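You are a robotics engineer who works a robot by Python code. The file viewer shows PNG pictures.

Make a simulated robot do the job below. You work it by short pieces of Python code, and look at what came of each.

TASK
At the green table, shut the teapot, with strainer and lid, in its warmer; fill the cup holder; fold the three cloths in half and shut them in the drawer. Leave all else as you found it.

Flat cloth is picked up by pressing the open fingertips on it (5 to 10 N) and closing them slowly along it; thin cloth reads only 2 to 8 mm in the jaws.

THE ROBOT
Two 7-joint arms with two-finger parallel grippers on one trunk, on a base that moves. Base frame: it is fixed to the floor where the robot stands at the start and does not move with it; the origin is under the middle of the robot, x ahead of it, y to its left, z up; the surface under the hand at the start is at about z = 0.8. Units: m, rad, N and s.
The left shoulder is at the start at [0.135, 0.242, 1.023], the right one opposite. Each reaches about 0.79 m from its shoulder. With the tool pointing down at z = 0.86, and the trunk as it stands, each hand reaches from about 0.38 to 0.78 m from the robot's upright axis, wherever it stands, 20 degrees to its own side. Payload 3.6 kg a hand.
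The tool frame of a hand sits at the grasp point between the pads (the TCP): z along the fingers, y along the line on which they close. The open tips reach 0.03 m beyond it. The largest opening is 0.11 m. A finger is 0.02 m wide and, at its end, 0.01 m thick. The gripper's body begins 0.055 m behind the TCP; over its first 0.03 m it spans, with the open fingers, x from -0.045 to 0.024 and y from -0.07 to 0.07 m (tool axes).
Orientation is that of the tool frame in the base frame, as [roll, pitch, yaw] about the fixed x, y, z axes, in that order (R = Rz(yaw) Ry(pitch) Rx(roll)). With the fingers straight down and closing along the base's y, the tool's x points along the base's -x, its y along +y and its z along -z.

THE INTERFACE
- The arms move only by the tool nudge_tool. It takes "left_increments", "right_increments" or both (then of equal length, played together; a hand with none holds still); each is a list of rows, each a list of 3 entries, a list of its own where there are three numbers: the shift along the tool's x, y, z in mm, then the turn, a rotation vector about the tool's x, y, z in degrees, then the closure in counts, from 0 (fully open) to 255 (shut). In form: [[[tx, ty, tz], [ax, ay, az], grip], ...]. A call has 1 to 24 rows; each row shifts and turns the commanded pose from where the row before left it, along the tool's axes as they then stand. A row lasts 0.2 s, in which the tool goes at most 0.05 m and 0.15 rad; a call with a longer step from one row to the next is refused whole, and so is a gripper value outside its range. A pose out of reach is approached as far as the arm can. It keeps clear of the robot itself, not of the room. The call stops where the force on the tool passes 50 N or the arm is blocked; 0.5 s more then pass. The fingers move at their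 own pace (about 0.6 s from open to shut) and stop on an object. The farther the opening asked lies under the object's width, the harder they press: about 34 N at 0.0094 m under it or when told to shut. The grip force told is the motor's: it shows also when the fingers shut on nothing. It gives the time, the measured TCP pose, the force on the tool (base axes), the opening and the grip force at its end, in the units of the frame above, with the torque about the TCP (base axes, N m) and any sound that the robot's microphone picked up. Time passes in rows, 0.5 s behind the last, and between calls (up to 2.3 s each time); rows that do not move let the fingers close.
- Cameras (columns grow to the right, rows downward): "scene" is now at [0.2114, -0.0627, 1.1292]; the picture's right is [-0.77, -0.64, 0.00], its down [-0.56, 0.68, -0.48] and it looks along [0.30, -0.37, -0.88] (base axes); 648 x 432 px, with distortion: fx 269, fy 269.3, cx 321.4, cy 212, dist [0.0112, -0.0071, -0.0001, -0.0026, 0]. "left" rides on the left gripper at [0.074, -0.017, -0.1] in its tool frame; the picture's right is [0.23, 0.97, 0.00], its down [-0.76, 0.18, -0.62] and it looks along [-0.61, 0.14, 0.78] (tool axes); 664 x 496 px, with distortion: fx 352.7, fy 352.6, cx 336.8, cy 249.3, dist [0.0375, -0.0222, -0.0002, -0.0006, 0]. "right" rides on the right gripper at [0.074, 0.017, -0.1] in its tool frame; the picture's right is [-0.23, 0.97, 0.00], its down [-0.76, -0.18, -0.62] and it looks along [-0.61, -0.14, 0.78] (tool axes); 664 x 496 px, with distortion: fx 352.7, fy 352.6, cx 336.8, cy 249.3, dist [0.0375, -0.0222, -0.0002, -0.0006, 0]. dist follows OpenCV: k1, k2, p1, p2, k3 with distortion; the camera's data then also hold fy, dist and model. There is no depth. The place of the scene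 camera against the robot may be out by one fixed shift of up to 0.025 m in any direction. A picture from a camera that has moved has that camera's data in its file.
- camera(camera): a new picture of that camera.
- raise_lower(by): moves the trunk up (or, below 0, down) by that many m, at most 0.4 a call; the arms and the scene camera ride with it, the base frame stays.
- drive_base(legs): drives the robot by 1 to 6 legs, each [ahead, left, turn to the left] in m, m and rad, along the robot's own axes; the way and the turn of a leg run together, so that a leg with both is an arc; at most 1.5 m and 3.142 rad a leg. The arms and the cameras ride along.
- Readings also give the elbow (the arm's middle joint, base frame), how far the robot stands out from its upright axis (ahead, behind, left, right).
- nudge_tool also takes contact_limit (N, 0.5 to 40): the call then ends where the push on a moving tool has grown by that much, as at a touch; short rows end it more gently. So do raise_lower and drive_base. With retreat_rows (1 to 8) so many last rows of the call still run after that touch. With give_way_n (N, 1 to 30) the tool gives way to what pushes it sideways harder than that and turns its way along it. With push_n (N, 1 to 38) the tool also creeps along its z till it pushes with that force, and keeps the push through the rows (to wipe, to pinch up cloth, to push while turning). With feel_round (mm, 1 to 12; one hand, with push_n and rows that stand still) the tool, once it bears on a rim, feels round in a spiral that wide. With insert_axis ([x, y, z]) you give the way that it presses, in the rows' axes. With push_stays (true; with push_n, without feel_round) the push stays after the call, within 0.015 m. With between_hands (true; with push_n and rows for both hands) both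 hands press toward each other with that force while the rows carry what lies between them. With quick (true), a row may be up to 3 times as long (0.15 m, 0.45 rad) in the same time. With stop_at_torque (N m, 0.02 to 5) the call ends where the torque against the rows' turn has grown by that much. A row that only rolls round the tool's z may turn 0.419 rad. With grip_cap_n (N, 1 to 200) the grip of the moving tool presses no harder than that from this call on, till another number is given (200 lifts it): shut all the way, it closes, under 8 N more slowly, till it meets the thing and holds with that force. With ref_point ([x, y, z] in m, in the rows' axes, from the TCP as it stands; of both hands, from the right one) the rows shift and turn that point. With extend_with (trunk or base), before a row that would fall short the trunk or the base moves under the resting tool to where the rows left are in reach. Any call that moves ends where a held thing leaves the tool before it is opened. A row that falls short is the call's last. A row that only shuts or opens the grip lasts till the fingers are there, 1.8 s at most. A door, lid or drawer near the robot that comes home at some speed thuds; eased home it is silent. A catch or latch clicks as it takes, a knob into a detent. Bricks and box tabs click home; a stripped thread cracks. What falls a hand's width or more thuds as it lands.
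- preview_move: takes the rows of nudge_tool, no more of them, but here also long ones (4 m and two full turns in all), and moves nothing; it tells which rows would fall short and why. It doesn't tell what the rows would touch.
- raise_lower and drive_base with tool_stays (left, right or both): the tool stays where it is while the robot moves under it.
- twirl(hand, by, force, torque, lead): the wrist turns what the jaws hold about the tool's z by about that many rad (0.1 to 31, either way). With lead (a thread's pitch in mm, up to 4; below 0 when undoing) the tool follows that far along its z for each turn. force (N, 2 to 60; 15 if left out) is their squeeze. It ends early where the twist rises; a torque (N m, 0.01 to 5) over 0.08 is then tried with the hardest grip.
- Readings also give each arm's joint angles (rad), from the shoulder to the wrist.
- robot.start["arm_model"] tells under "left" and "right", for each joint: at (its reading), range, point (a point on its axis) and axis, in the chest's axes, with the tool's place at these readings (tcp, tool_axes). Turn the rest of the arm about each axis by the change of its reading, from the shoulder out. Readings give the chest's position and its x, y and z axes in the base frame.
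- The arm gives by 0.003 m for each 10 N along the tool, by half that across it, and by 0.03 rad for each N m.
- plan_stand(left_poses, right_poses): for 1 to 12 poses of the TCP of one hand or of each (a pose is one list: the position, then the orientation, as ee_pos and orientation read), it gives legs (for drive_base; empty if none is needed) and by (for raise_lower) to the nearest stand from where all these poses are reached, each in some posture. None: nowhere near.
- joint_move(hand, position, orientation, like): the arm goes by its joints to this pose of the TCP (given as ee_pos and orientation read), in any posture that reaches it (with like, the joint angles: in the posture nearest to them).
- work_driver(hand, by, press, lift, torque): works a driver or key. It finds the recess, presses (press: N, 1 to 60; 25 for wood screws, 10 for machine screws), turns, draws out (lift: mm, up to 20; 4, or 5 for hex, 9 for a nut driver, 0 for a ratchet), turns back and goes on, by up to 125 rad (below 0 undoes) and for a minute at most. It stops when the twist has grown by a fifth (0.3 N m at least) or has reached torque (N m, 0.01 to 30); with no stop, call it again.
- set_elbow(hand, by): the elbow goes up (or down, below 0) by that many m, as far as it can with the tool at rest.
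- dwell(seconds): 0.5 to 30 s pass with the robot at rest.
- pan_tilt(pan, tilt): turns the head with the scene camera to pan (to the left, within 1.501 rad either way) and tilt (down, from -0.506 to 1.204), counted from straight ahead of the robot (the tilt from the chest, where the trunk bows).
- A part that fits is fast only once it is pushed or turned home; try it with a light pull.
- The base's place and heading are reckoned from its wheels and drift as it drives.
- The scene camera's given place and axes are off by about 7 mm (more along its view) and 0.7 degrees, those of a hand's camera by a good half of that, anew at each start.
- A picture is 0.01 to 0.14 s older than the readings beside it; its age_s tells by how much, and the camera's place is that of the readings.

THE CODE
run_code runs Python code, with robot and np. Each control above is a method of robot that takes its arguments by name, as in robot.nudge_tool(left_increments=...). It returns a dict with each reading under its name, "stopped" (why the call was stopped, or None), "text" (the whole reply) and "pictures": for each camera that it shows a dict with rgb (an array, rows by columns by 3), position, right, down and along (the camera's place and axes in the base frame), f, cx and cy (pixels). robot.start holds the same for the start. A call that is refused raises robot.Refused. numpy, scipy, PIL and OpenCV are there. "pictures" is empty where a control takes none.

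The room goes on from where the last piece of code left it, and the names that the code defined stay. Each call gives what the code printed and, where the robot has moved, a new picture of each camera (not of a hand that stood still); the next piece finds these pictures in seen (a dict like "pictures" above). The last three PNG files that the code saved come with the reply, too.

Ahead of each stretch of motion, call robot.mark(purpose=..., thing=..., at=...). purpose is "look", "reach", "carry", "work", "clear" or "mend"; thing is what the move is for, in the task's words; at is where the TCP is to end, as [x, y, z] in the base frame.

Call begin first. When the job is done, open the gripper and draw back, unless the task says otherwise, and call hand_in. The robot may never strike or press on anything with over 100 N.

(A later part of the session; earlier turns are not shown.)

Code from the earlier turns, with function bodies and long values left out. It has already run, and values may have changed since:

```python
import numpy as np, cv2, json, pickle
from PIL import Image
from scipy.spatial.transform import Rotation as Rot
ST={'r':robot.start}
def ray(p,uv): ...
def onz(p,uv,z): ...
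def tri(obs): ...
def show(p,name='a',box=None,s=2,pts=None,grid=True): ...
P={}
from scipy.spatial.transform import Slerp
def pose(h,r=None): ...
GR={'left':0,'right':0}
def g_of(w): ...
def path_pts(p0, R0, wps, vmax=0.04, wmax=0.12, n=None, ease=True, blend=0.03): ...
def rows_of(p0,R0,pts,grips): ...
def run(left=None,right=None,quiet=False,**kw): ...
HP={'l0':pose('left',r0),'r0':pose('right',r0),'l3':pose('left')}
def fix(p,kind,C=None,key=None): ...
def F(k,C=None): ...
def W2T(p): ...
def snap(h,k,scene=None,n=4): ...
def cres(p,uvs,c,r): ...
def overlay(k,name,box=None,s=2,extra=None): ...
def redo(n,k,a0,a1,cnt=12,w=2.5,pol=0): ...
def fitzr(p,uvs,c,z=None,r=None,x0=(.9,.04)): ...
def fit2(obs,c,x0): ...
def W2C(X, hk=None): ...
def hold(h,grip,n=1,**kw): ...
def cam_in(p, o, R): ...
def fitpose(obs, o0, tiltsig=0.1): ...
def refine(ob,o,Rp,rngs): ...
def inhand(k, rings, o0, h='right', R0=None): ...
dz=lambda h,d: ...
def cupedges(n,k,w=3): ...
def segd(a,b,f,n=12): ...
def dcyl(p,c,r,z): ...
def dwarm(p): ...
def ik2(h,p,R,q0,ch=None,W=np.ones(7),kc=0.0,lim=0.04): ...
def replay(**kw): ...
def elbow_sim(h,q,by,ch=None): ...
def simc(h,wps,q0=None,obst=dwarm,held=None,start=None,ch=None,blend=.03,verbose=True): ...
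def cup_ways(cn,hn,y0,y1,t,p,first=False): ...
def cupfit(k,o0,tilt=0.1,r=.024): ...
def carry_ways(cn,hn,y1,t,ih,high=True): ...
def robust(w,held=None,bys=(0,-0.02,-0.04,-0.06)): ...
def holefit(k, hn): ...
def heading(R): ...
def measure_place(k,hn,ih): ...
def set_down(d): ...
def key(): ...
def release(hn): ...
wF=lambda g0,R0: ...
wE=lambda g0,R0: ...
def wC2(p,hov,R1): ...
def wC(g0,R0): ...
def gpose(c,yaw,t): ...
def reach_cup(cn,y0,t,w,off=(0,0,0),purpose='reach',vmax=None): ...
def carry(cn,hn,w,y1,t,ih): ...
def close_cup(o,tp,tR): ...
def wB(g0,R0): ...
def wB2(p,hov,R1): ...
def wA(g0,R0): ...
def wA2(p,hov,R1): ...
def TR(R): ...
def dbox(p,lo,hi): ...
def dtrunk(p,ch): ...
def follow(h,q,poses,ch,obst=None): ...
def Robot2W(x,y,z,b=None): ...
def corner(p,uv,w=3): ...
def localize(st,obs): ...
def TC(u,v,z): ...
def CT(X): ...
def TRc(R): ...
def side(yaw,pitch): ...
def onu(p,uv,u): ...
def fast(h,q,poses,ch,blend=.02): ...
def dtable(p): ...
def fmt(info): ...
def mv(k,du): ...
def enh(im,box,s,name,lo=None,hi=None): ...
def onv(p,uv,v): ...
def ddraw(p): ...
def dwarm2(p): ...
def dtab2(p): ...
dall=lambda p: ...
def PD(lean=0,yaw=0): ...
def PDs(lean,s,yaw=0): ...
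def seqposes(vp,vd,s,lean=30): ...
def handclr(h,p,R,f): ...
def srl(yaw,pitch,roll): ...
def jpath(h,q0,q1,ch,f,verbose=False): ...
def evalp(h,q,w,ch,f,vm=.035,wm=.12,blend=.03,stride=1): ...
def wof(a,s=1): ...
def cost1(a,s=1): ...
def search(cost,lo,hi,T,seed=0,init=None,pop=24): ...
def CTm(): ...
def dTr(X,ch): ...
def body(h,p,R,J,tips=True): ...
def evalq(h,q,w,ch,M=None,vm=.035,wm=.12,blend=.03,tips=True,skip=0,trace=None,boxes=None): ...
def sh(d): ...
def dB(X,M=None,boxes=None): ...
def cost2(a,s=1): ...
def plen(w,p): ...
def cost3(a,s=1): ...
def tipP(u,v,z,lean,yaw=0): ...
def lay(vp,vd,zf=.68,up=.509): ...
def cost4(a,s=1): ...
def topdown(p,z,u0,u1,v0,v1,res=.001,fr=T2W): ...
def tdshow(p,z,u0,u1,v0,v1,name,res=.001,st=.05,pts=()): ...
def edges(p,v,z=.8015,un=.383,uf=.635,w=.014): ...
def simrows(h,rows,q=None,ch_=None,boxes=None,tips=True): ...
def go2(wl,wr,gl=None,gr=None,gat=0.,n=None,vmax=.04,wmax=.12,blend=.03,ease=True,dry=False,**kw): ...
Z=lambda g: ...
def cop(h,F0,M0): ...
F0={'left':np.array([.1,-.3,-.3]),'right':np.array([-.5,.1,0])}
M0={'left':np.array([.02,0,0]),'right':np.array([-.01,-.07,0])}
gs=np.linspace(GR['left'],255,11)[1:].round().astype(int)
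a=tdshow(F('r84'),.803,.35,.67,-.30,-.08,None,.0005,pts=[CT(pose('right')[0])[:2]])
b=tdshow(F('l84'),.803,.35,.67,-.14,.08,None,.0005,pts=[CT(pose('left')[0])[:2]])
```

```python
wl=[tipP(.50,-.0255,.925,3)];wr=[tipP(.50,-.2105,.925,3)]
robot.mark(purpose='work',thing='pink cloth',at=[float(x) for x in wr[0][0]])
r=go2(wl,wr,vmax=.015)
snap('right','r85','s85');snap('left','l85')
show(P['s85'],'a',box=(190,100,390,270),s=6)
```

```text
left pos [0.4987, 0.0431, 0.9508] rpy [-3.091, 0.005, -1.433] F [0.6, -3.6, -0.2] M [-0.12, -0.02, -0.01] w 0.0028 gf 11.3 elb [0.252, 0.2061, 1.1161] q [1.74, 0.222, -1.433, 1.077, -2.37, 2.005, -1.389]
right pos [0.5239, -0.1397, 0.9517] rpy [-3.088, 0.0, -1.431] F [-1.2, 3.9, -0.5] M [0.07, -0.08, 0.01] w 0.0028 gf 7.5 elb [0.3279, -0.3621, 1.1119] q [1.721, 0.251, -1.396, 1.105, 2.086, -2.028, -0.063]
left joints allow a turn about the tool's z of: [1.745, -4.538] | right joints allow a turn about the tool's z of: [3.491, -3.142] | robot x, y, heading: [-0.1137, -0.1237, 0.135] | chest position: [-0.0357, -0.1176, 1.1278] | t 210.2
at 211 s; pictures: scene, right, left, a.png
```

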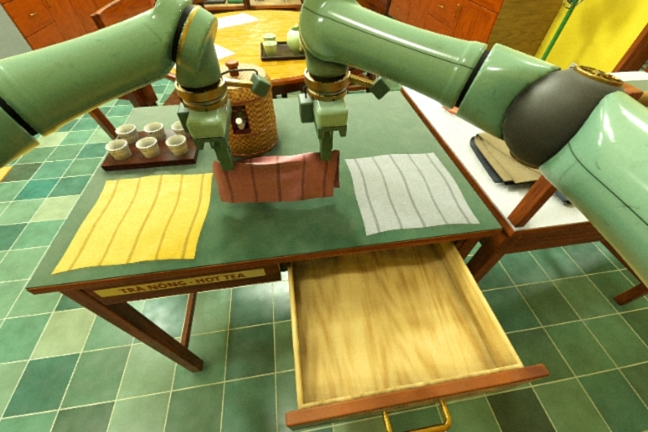

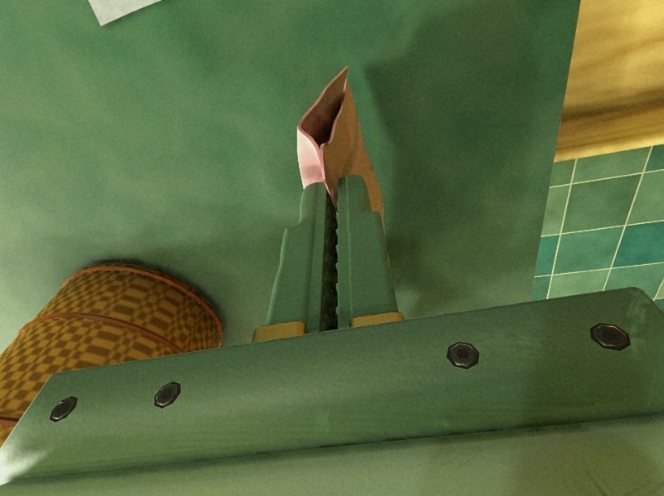

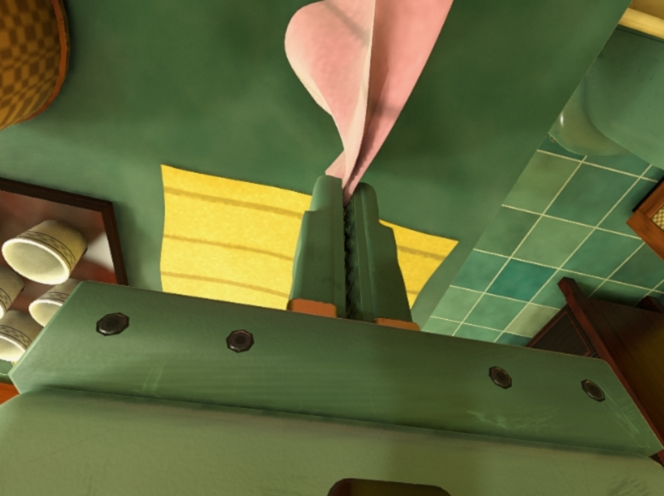

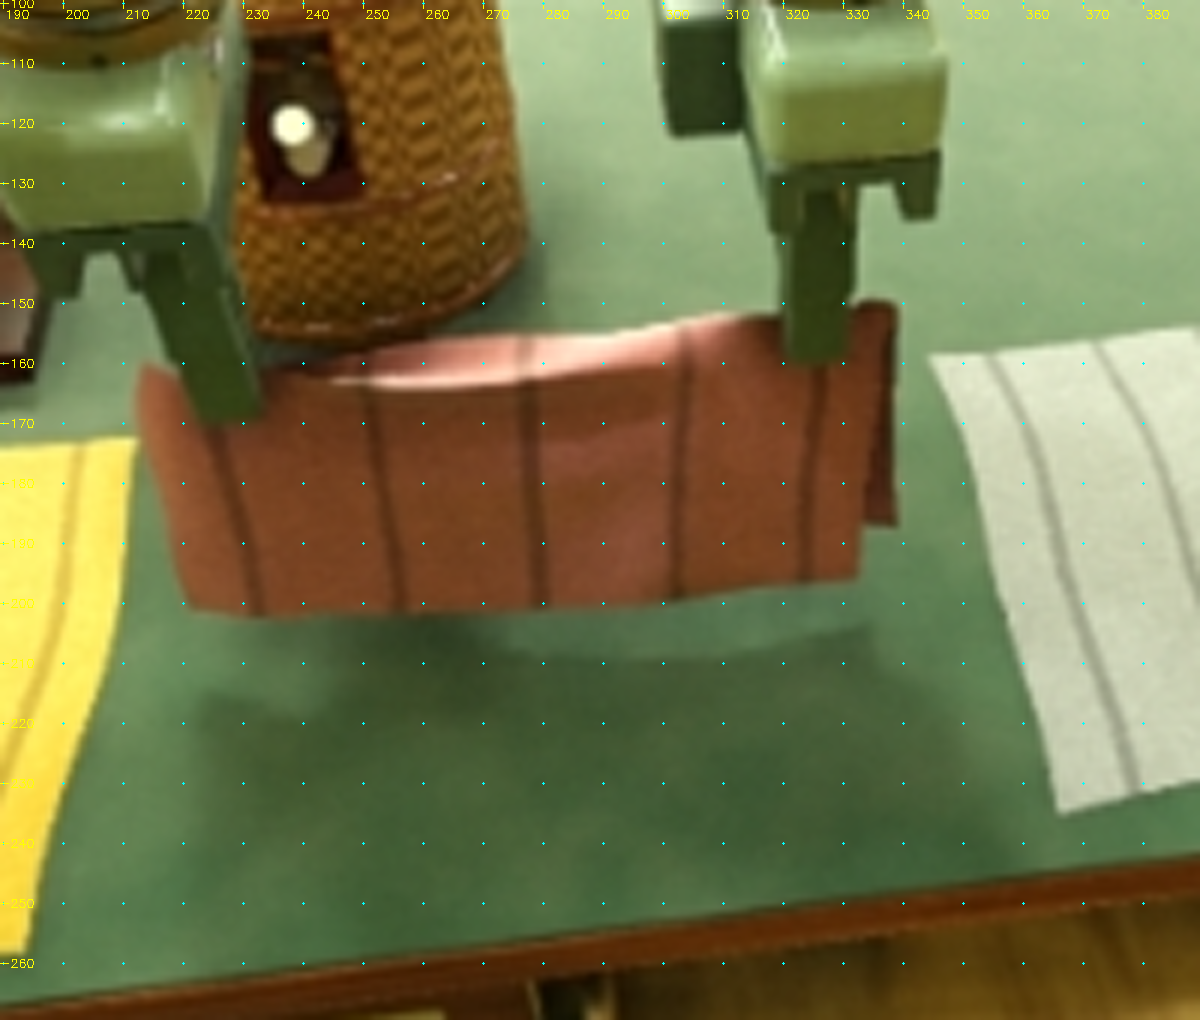

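```python
vc=-.277;hs=.0908
wl=[tipP(.355,vc+hs,.925,12),tipP(.338,vc+hs,.80,24)];wr=[tipP(.355,vc-hs,.925,12),tipP(.338,vc-hs,.80,24)]
L,R=go2(wl,wr,vmax=.025,dry=True,blend=.035)
for h,rows in(('left',L),('right',R)):
    s=simrows(h,rows,tips=False);print(h,len(rows),'err %.4f clr %.3f m %.2f'%(max(x[1] for x in s),min(x[2] for x in s),min(x[3] for x in s)),s[-1][0].round(2))
def sepcheck(L,R):
    pl,Rl=pose('left');pr,Rr=pose('right');o=[]
    for a,b in zip(L,R):
        pl=pl+Rl@np.array(a[0])/1000;Rl=Rl@Rot.from_rotvec(a[1],degrees=True).as_matrix();pr=pr+Rr@np.array(b[0])/1000;Rr=Rr@Rot.from_rotvec(b[1],degrees=True).as_matrix()
        o.append(np.linalg.norm(pl+.03*Rl[:,2]-pr-.03*Rr[:,2]))
    return np.round(o,4)
print(sepcheck(L,R))
print(robot.preview_move(left_increments=L,right_increments=R)['text'])
```

```text
left 16 err 0.0002 clr 0.099 m 0.06 [ 1.56 -0.01 -1.75  1.7  -2.8   1.82 -0.35]
right 16 err 0.0000 clr 0.097 m 0.25 [ 1.24  1.1  -1.42  2.26  1.23 -1.56  0.12]
[0.1846 0.1844 0.1841 0.1839 0.1836 0.1833 0.183  0.1828 0.1823 0.1819 0.1817 0.1816 0.1816 0.1816 0.1816 0.1816]
every row is in reach
at 211 s; pictures: scene
```

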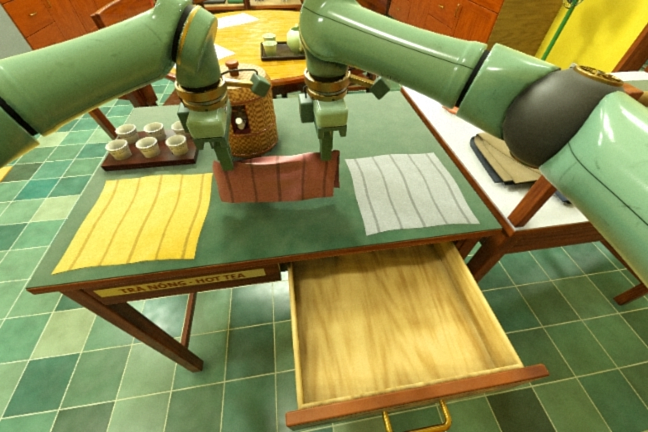

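```python
hs=.0895
wl=[tipP(.49,-.118+hs-.012,.925,4),tipP(.355,vc+hs,.925,12),tipP(.338,vc+hs,.80,24)];wr=[tipP(.49,-.118-hs-.012,.925,4),tipP(.355,vc-hs,.925,12),tipP(.338,vc-hs,.80,24)]
# one common path for the middle, both hands offset from it
def rows2(mid,hs0,hs1,n=None,vmax=.025,wmax=.1,blend=.035,ease=True,g=None,k=3):
    pl,Rl=pose('left');pr,Rr=pose('right');pm=(pl+pr)/2;Rm=Slerp([0,1],Rot.from_matrix([Rl,Rr]))(.5).as_matrix()
    pts,_,_=path_pts(pm,Rm,mid,vmax=vmax,wmax=wmax,n=n,ease=ease,blend=blend);out=[];N=len(pts)
    for h,p0,R0,s in(('left',pl,Rl,1),('right',pr,Rr,-1)):
        o0=Rm.T@(p0-pm);o1=np.array([-s*hs1,0,0]);dR=Rot.from_matrix(Rm.T@R0).as_rotvec();P_=[]
        for i,(p,R) in enumerate(pts):
            f=min(1,(i+1)/k);f2=(i+1)/N;o=o0+(o1-o0)*np.array([f,f2,f2]);P_.append((p+R@o,R@Rot.from_rotvec(dR*(1-f2)).as_matrix()))
        out.append(rows_of(p0,R0,P_,g if g is not None else [GR[h]]*N))
    return out
L,R=rows2([tipP(.355,vc,.925,12),tipP(.338,vc,.80,24)],None,hs);print(sepcheck(L,R))
robot.mark(purpose='carry',thing='pink cloth',at=[float(x) for x in tipP(.255,vc-hs,.70,28)[0]])
r=run(left=L,right=R)
snap('right','r86','s86');snap('left','l86')
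show(P['s86'],'a',box=(260,130,500,370),s=4)
```

```text
[0.1828 0.181  0.1791 0.1791 0.1791 0.1791 0.1791 0.1791 0.1791 0.1791 0.179  0.179  0.179  0.179  0.179  0.179 ]
left pos [0.3495, -0.1412, 0.8267] rpy [-2.724, -0.002, -1.429] F [0.4, -1.5, -0.5] M [-0.05, 0.01, -0.03] w 0.0028 gf 11.5 elb [0.2618, 0.122, 1.094] q [1.712, -0.054, -1.904, 1.691, -2.585, 1.627, -0.168]
right pos [0.3741, -0.3205, 0.8263] rpy [-2.728, -0.003, -1.43] F [-1.0, 1.3, -0.1] M [0.05, -0.09, 0.01] w 0.0028 gf 7.9 elb [0.196, -0.5981, 1.0439] q [1.257, 1.103, -1.443, 2.262, 1.239, -1.562, 0.124]
left joints allow a turn about the tool's z of: [3.316, -3.316] | right joints allow a turn about the tool's z of: [2.967, -3.142] | robot x, y, heading: [-0.1137, -0.1237, 0.135] | chest position: [-0.0359, -0.118, 1.1278] | t 214.7
at 217 s; pictures: scene, right, left, a.png
```

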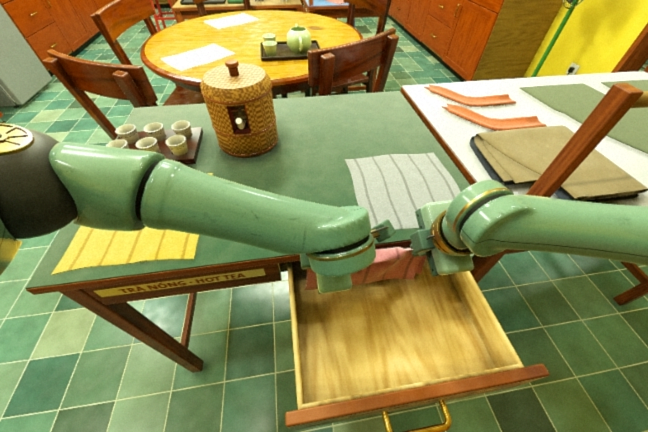

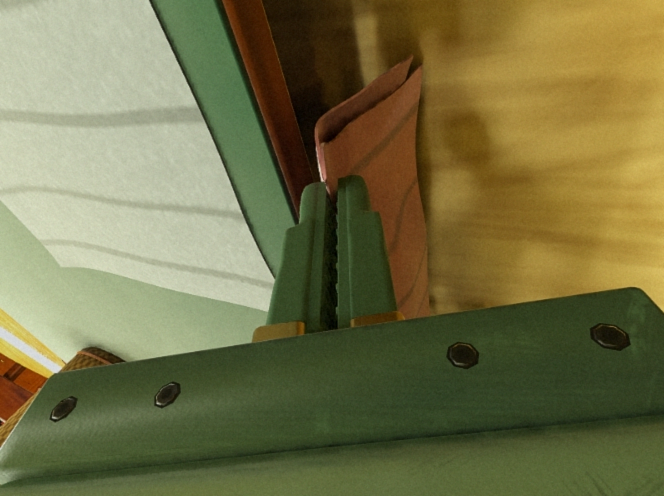

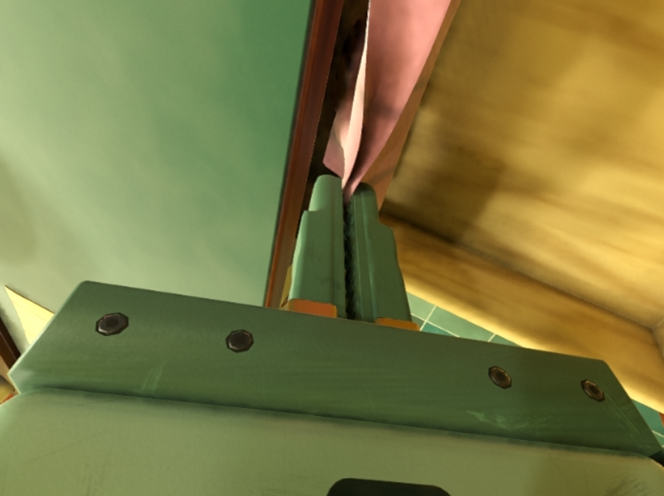

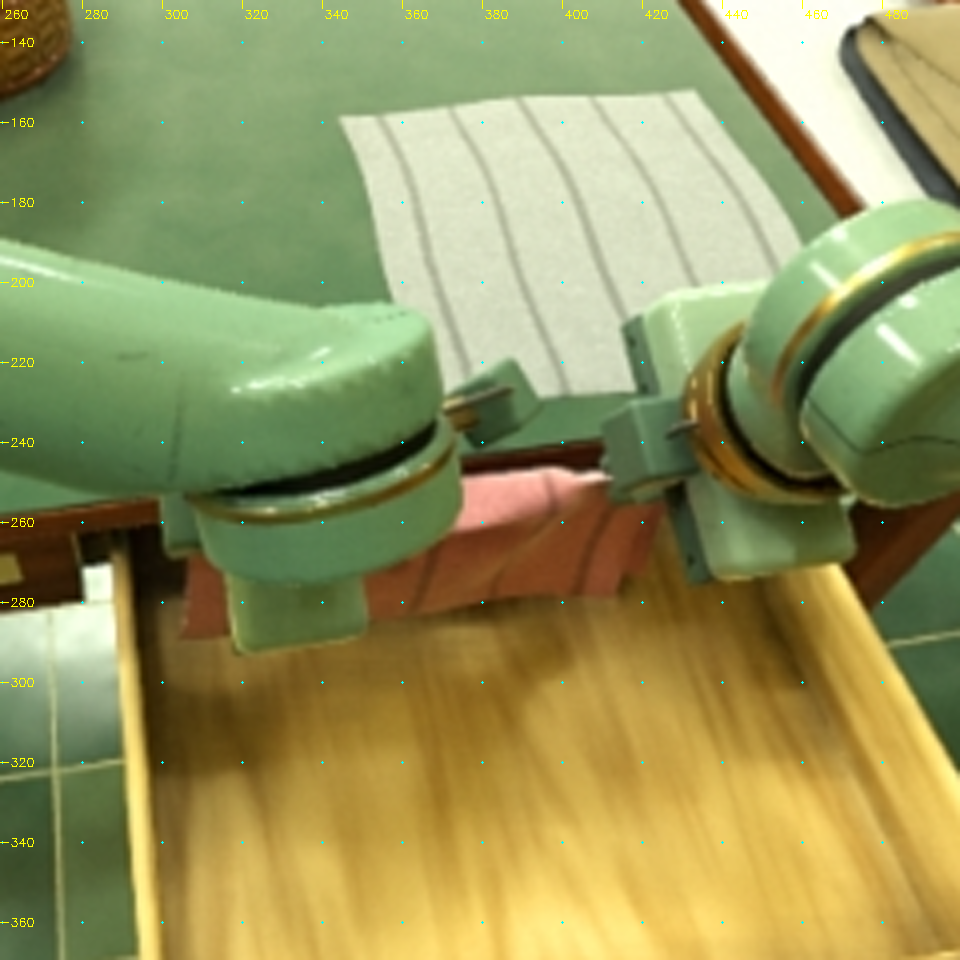

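```python
X,res=tri([(F('r86'),(423,66)),(F('s86'),(413.5,278.5))]);print('near right corner',W2T(X).round(4),res)
# left wall / floor junction in the left camera
for uv in[(395,217),(480,262),(560,297),(640,332)]: print(onv(F('l86'),uv,-.118).round(3),onv(F('l86'),uv,-.122).round(3))
for uv in[(430,312),(500,343),(550,365)]: print('outer top edge',W2T(onz(F('l86'),uv,.749)).round(3))
enh(P['l86']['rgb'].astype(float),(360,150,664,400),3.5,'a')
# floor height by matching wood grain between the two scene pictures and the hand cameras
def ncc(z):
    a=topdown(F('s82'),z,.20,.30,-.40,-.25,.001)[0].astype(float).mean(2);b=topdown(F('r86'),z,.20,.30,-.40,-.25,.001)[0].astype(float).mean(2);m=b>1
    f=lambda x:cv2.GaussianBlur(x,(0,0),1.5)-cv2.GaussianBlur(x,(0,0),6)
    m=cv2.erode(m.astype(np.uint8),np.ones((15,15)))>0
    return np.corrcoef(f(a)[m],f(b)[m])[0,1]
def ncc2(z):
    a=topdown(F('s82'),z,.16,.26,-.42,-.16,.001)[0].astype(float).mean(2);b=topdown(F('l86'),z,.16,.26,-.42,-.16,.001)[0].astype(float).mean(2);m=b>1
    f=lambda x:cv2.GaussianBlur(x,(0,0),1.5)-cv2.GaussianBlur(x,(0,0),6)
    m=cv2.erode(m.astype(np.uint8),np.ones((15,15)))>0
    return np.corrcoef(f(a)[m],f(b)[m])[0,1]
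for z in np.arange(.66,.71,.004): print('%.3f %.2f %.2f'%(z,ncc(z),ncc2(z)))
```

```text
near right corner [ 0.3257 -0.3884  0.6936] [array([-0.5,  0.3]), array([0.1, 0.1])]
[ 0.321 -0.118  0.675] [ 0.321 -0.122  0.682]
[ 0.25  -0.118  0.686] [ 0.251 -0.122  0.693]
[ 0.191 -0.118  0.686] [ 0.194 -0.122  0.693]
[ 0.137 -0.118  0.686] [ 0.141 -0.122  0.693]
outer top edge [ 0.272 -0.107  0.749]
outer top edge [ 0.227 -0.109  0.749]
outer top edge [ 0.198 -0.11   0.749]
0.660 0.03 0.20
0.664 -0.11 0.38
0.668 -0.24 0.57
0.672 -0.11 0.71
0.676 0.37 0.71
0.680 0.72 0.51
0.684 0.35 0.23
0.688 -0.10 0.00
0.692 -0.18 -0.14
0.696 -0.08 -0.19
0.700 0.02 -0.20
0.704 0.12 -0.17
0.708 0.08 -0.15
at 217 s; pictures: a.png
```

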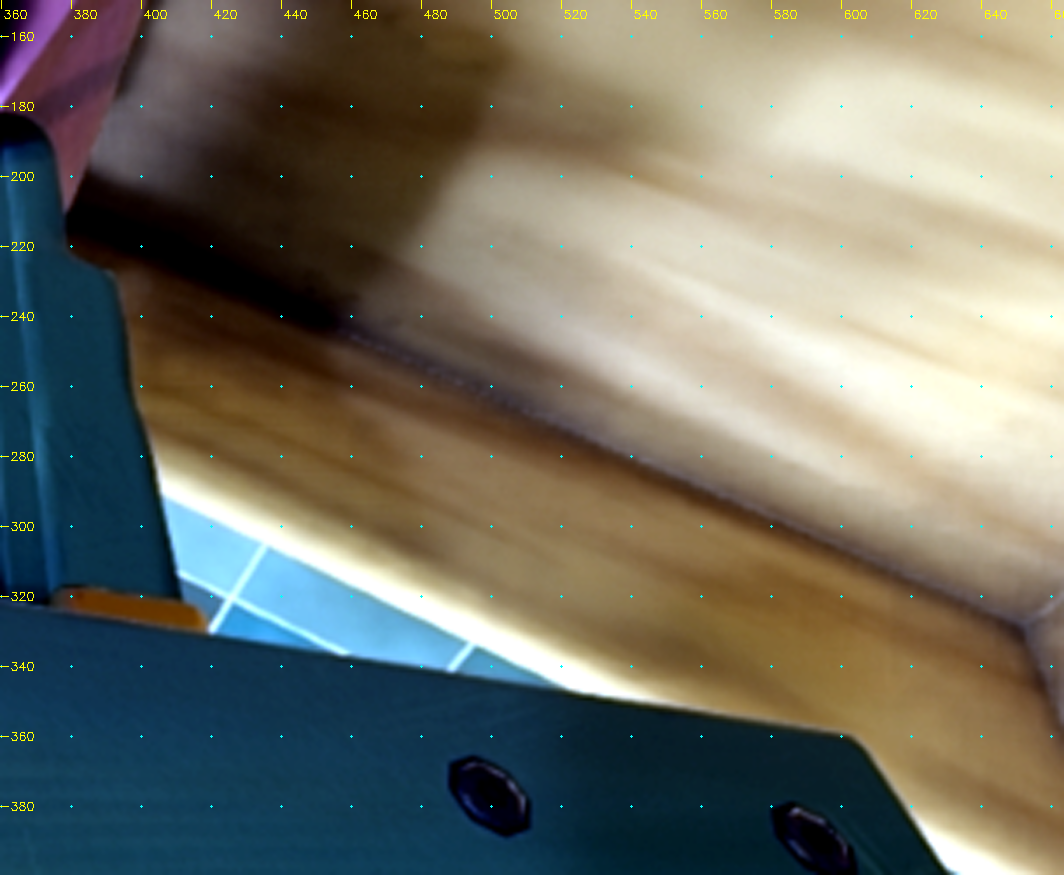

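```python
mid=[tipP(.335,vc,.784,24),tipP(.295,vc,.762,24),tipP(.262,vc,.732,24),tipP(.241,vc,.702,24)]
L,R=rows2(mid,None,hs,vmax=.012,blend=.008)
for h,rows in(('left',L),('right',R)):
    s=simrows(h,rows,tips=False);print(h,len(rows),'err %.4f clr %.3f m %.2f'%(max(x[1] for x in s),min(x[2] for x in s),min(x[3] for x in s)),s[-1][0].round(2))
pv=robot.preview_move(left_increments=L,right_increments=R)['text'];print(pv)
if 'every row' in pv:
    r=run(left=L,right=R,contact_limit=8)
    snap('right','r87','s87');snap('left','l87')
    show(P['s87'],'a',box=(260,190,500,430),s=4)
```

```text
left 14 err 0.0002 clr 0.011 m 0.04 [ 1.51 -0.17 -2.11  1.76 -2.82  1.66  0.13]
right 14 err 0.0002 clr 0.012 m 0.15 [ 0.93  1.14 -1.6   2.34  0.71 -1.44  0.31]
every row is in reach
left pos [0.2529, -0.154, 0.7286] rpy [-2.716, 0.003, -1.428] F [0.4, -0.8, -0.4] M [-0.05, 0.01, -0.03] w 0.0028 gf 11.1 elb [0.2479, 0.079, 1.0382] q [1.539, -0.197, -2.149, 1.752, -2.786, 1.625, 0.176]
right pos [0.2786, -0.3315, 0.7298] rpy [-2.719, 0.0, -1.429] F [-0.5, 1.0, 0.1] M [0.01, -0.03, 0.02] w 0.0028 gf 7.5 elb [0.1529, -0.609, 1.005] q [0.918, 1.138, -1.585, 2.339, 0.705, -1.435, 0.307]
left joints allow a turn about the tool's z of: [3.491, -2.793] | right joints allow a turn about the tool's z of: [4.014, -3.665] | robot x, y, heading: [-0.1137, -0.1237, 0.135] | chest position: [-0.0364, -0.1178, 1.1287] | t 222.9
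at 223 s; pictures: scene, right, left, a.png
```

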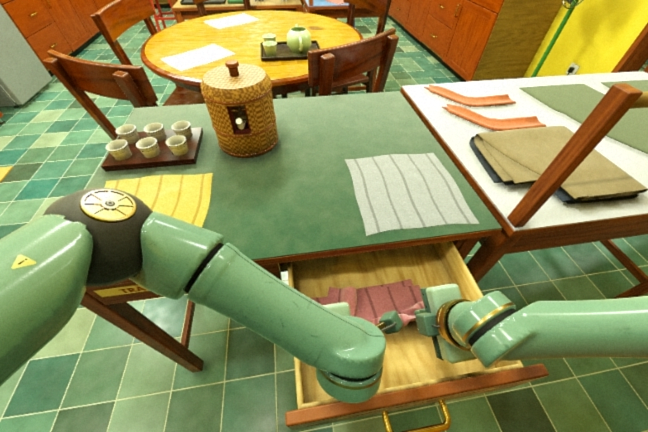

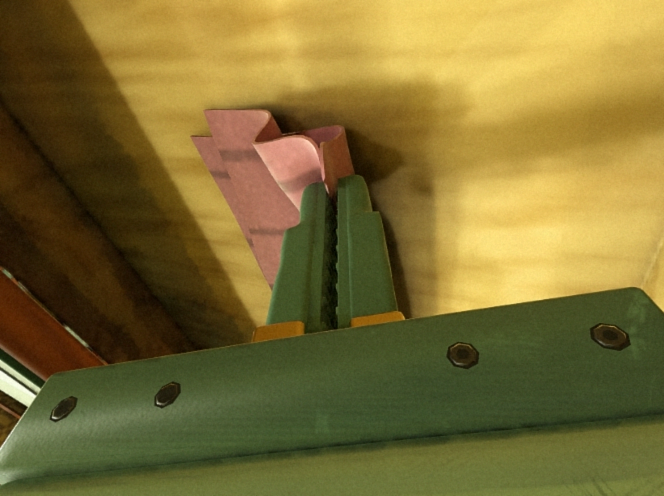

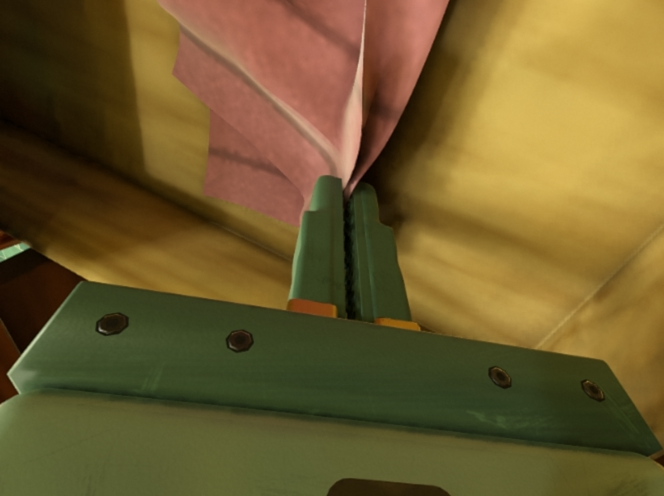

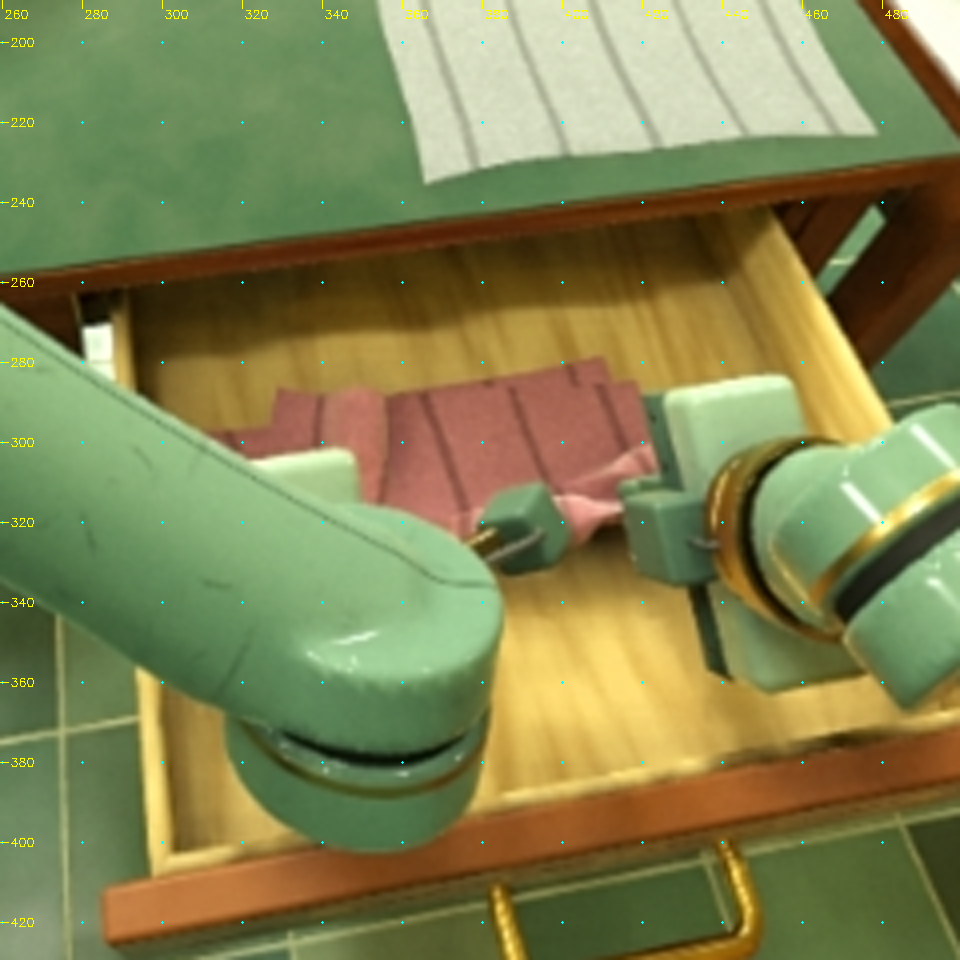

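```python
ims=[tdshow(F(k),.682,.15,.38,-.46,-.12,None,.0006,pts=[CT(pose(h)[0]+.03*pose(h)[1][:,2])[:2] for h in('left','right')]) for k in('l87','r87','s87')]
Image.fromarray(np.vstack([np.hstack(ims[:2]),np.hstack([ims[2],ims[2]*0])])).save('a.png')
show(P['r87'],'b',box=(160,70,440,300),s=4.5);show(P['l87'],'c',box=(120,0,480,260),s=3.5)
```

```text
at 223 s; pictures: a.png, b.png, c.png
```

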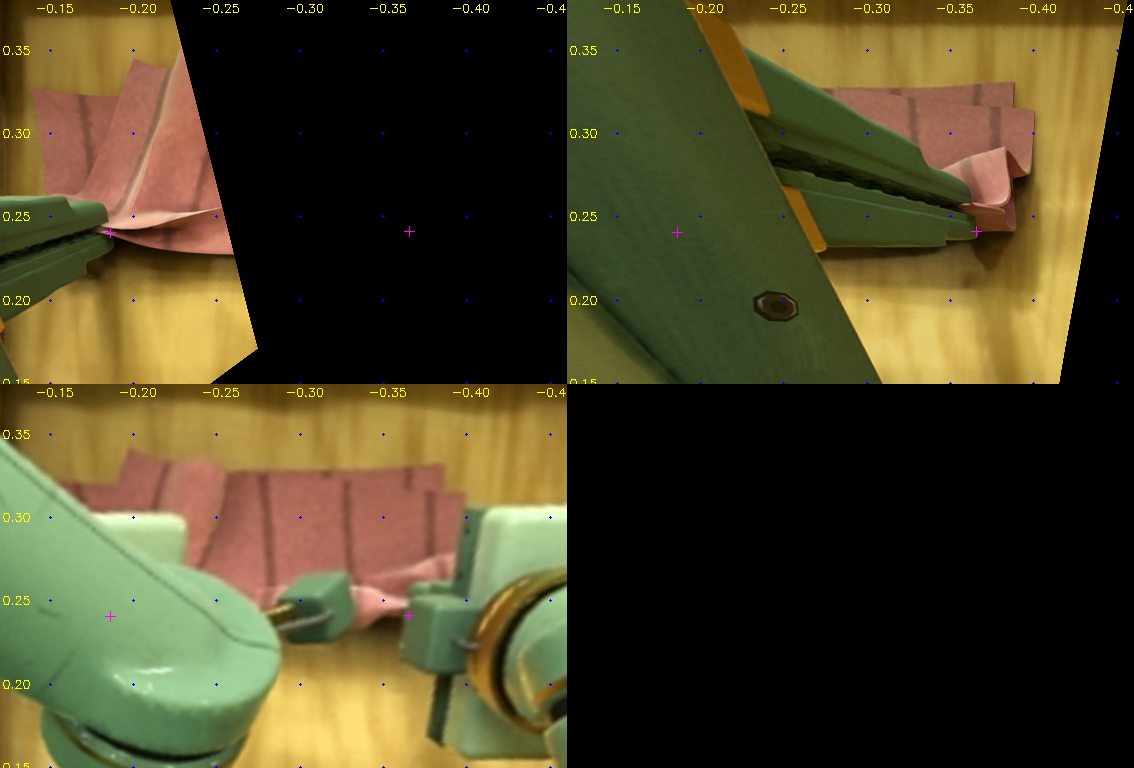

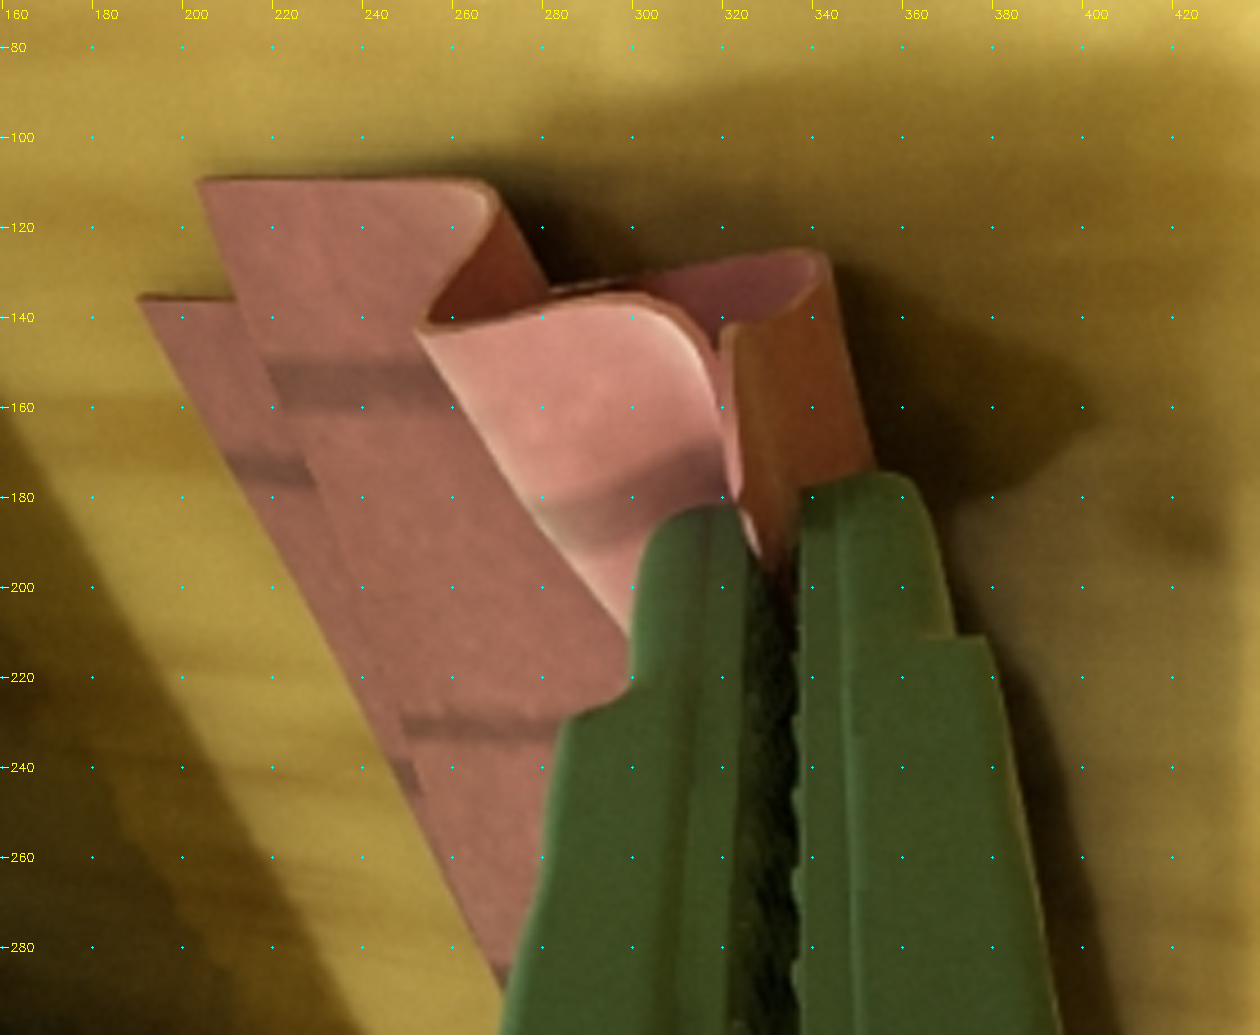

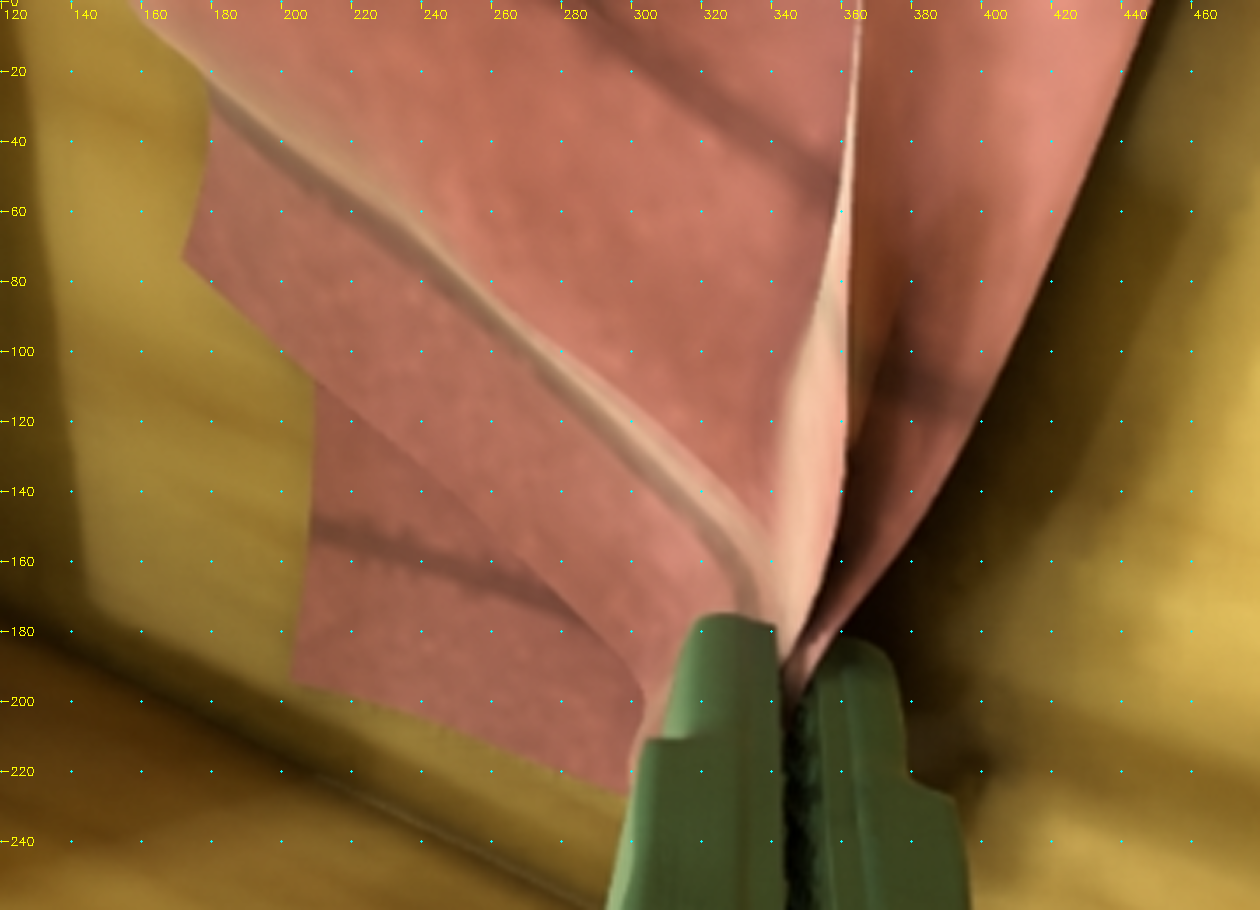

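```python
def onplane_tool(k,uv,zt):
    p=fix(P[k],k[0]);pp,RR=HP[k];d=RR.T@ray(p,uv);o=RR.T@(np.array(p['position'])-pp);return o+d*(zt-o[2])/d[2]
print(onplane_tool('r87',(50,374),-.055).round(3),onplane_tool('r87',(640,287),-.055).round(3))
mid=[tipP(.222,vc,.697,13),tipP(.206,vc,.689,2)]
L,R=rows2(mid,None,hs,vmax=.008,wmax=.06,blend=.005)
for h,rows in(('left',L),('right',R)):
    s=simrows(h,rows,tips=False);print(h,len(rows),'err %.4f m %.2f'%(max(x[1] for x in s),min(x[3] for x in s)),np.round([x[2] for x in s],3),s[-1][0].round(2))
pv=robot.preview_move(left_increments=L,right_increments=R)['text'];print(pv)
if 'every row' in pv:
    r=run(left=L,right=R,contact_limit=7)
    snap('right','r88','s88');snap('left','l88')
    show(P['r88'],'b',box=(130,70,440,300),s=3.5);show(P['l88'],'c',box=(100,0,480,260),s=3)
```

```text
[ 0.022 -0.054 -0.055] [ 0.023  0.056 -0.055]
left 9 err 0.0001 m 0.09 [0.01  0.009 0.011 0.013 0.013 0.012 0.012 0.012 0.012] [ 1.45 -0.09 -1.99  1.66 -2.42  1.48 -0.1 ]
right 9 err 0.0001 m 0.18 [0.011 0.011 0.012 0.014 0.013 0.012 0.012 0.012 0.012] [ 1.04  1.09 -1.58  2.23  1.28 -1.51  0.12]
every row is in reach
left pos [0.2301, -0.158, 0.7197] rpy [-3.112, 0.0, -1.436] F [0.6, -1.0, 0.2] M [0.02, -0.03, 0.0] w 0.0028 gf 11.1 elb [0.2431, 0.1109, 1.014] q [1.452, -0.084, -1.983, 1.662, -2.41, 1.482, -0.112]
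right pos [0.2551, -0.3355, 0.7191] rpy [-3.103, 0.0, -1.435] F [-0.1, 1.1, 0.9] M [0.02, -0.02, 0.01] w 0.0031 gf 8.3 elb [0.1781, -0.5979, 1.0119] q [1.068, 1.091, -1.611, 2.232, 1.274, -1.497, 0.134]
left joints allow a turn about the tool's z of: [3.142, -3.491] | right joints allow a turn about the tool's z of: [2.793, -3.142] | robot x, y, heading: [-0.1137, -0.1237, 0.135] | chest position: [-0.036, -0.1177, 1.1274] | t 225.4
at 225 s; pictures: scene, right, left, b.png, c.png
```

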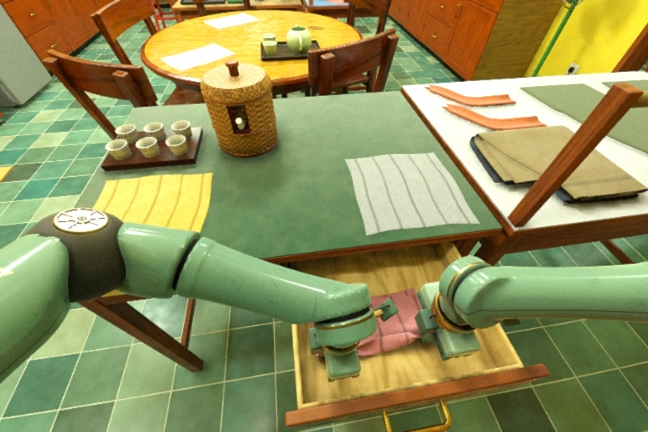

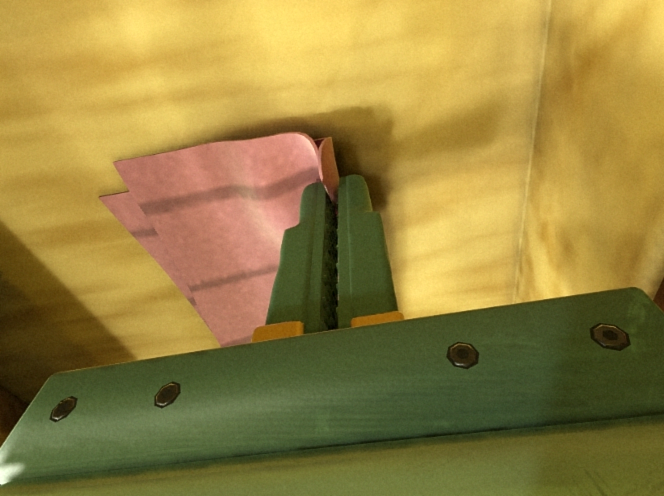

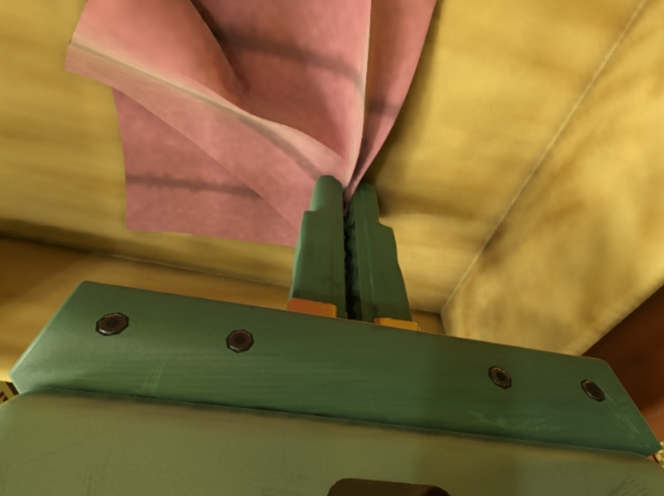

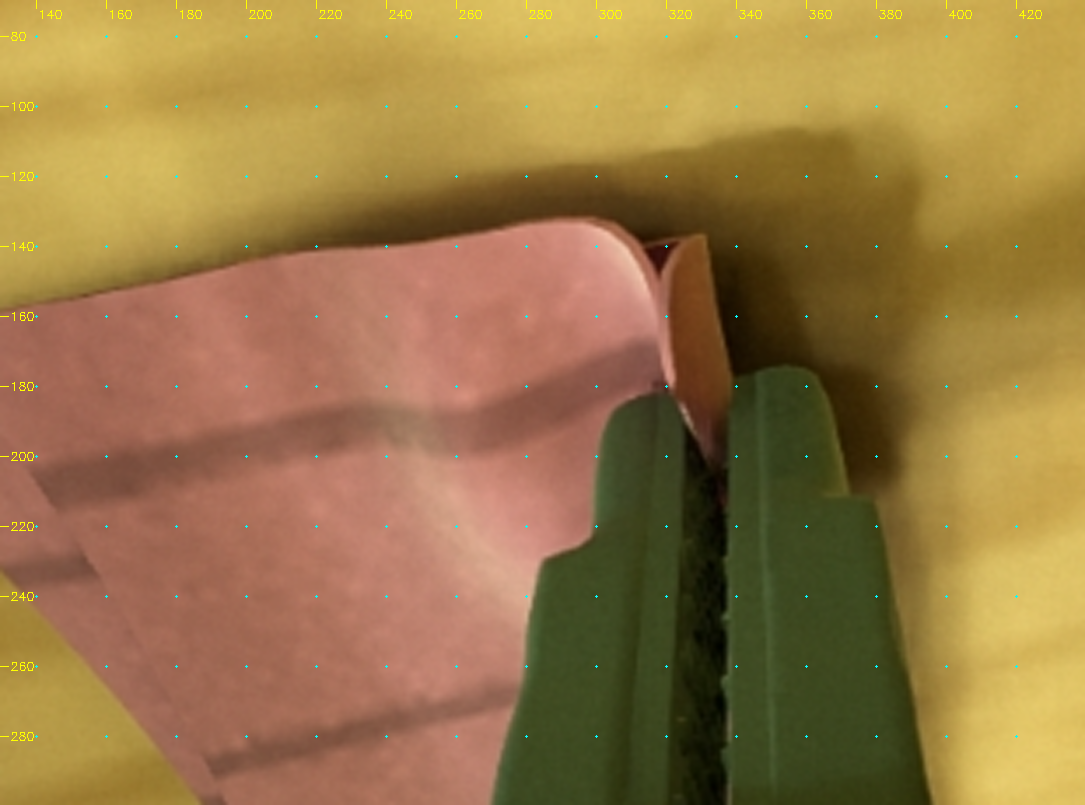

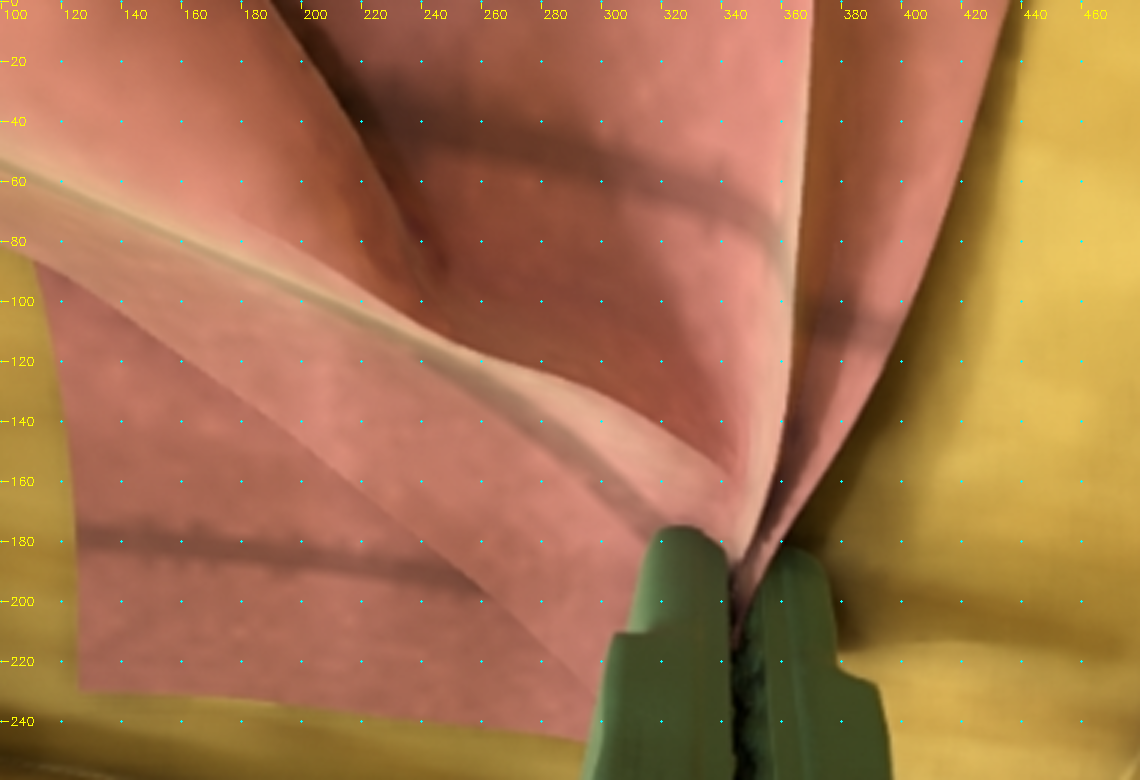

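```python
robot.mark(purpose='clear',thing='pink cloth',at=[float(x) for x in tipP(.18,vc-hs,.73,0)[0]])
L,R=rows2([tipP(.194,vc,.692,0)],None,hs,n=3,ease=False,g=[g_of(.012),g_of(.022),g_of(.032)])
r=run(left=L,right=R,contact_limit=7)
snap('right','r89','s89');snap('left','l89')
show(P['r89'],'b',box=(80,70,440,300),s=3);show(P['l89'],'c',box=(40,0,480,260),s=2.7)
```

```text
left pos [0.2188, -0.1599, 0.7218] rpy [-3.14, 0.004, -1.426] F [0.3, 0.0, -0.8] M [0.0, 0.02, 0.0] w 0.0316 gf 0.1 elb [0.2429, 0.11, 1.0121] q [1.445, -0.087, -1.977, 1.677, -2.395, 1.496, -0.099]
right pos [0.2443, -0.3369, 0.7219] rpy [-3.14, 0.0, -1.435] F [-0.6, 0.2, -0.2] M [-0.03, -0.08, 0.0] w 0.0315 gf 0.1 elb [0.1761, -0.6, 1.0138] q [1.07, 1.1, -1.616, 2.253, 1.312, -1.517, 0.14]
left joints allow a turn about the tool's z of: [3.142, -3.491] | right joints allow a turn about the tool's z of: [2.793, -3.142] | robot x, y, heading: [-0.1137, -0.1237, 0.135] | chest position: [-0.036, -0.1177, 1.1274] | t 226.5
at 227 s; pictures: scene, right, left, b.png, c.png
```

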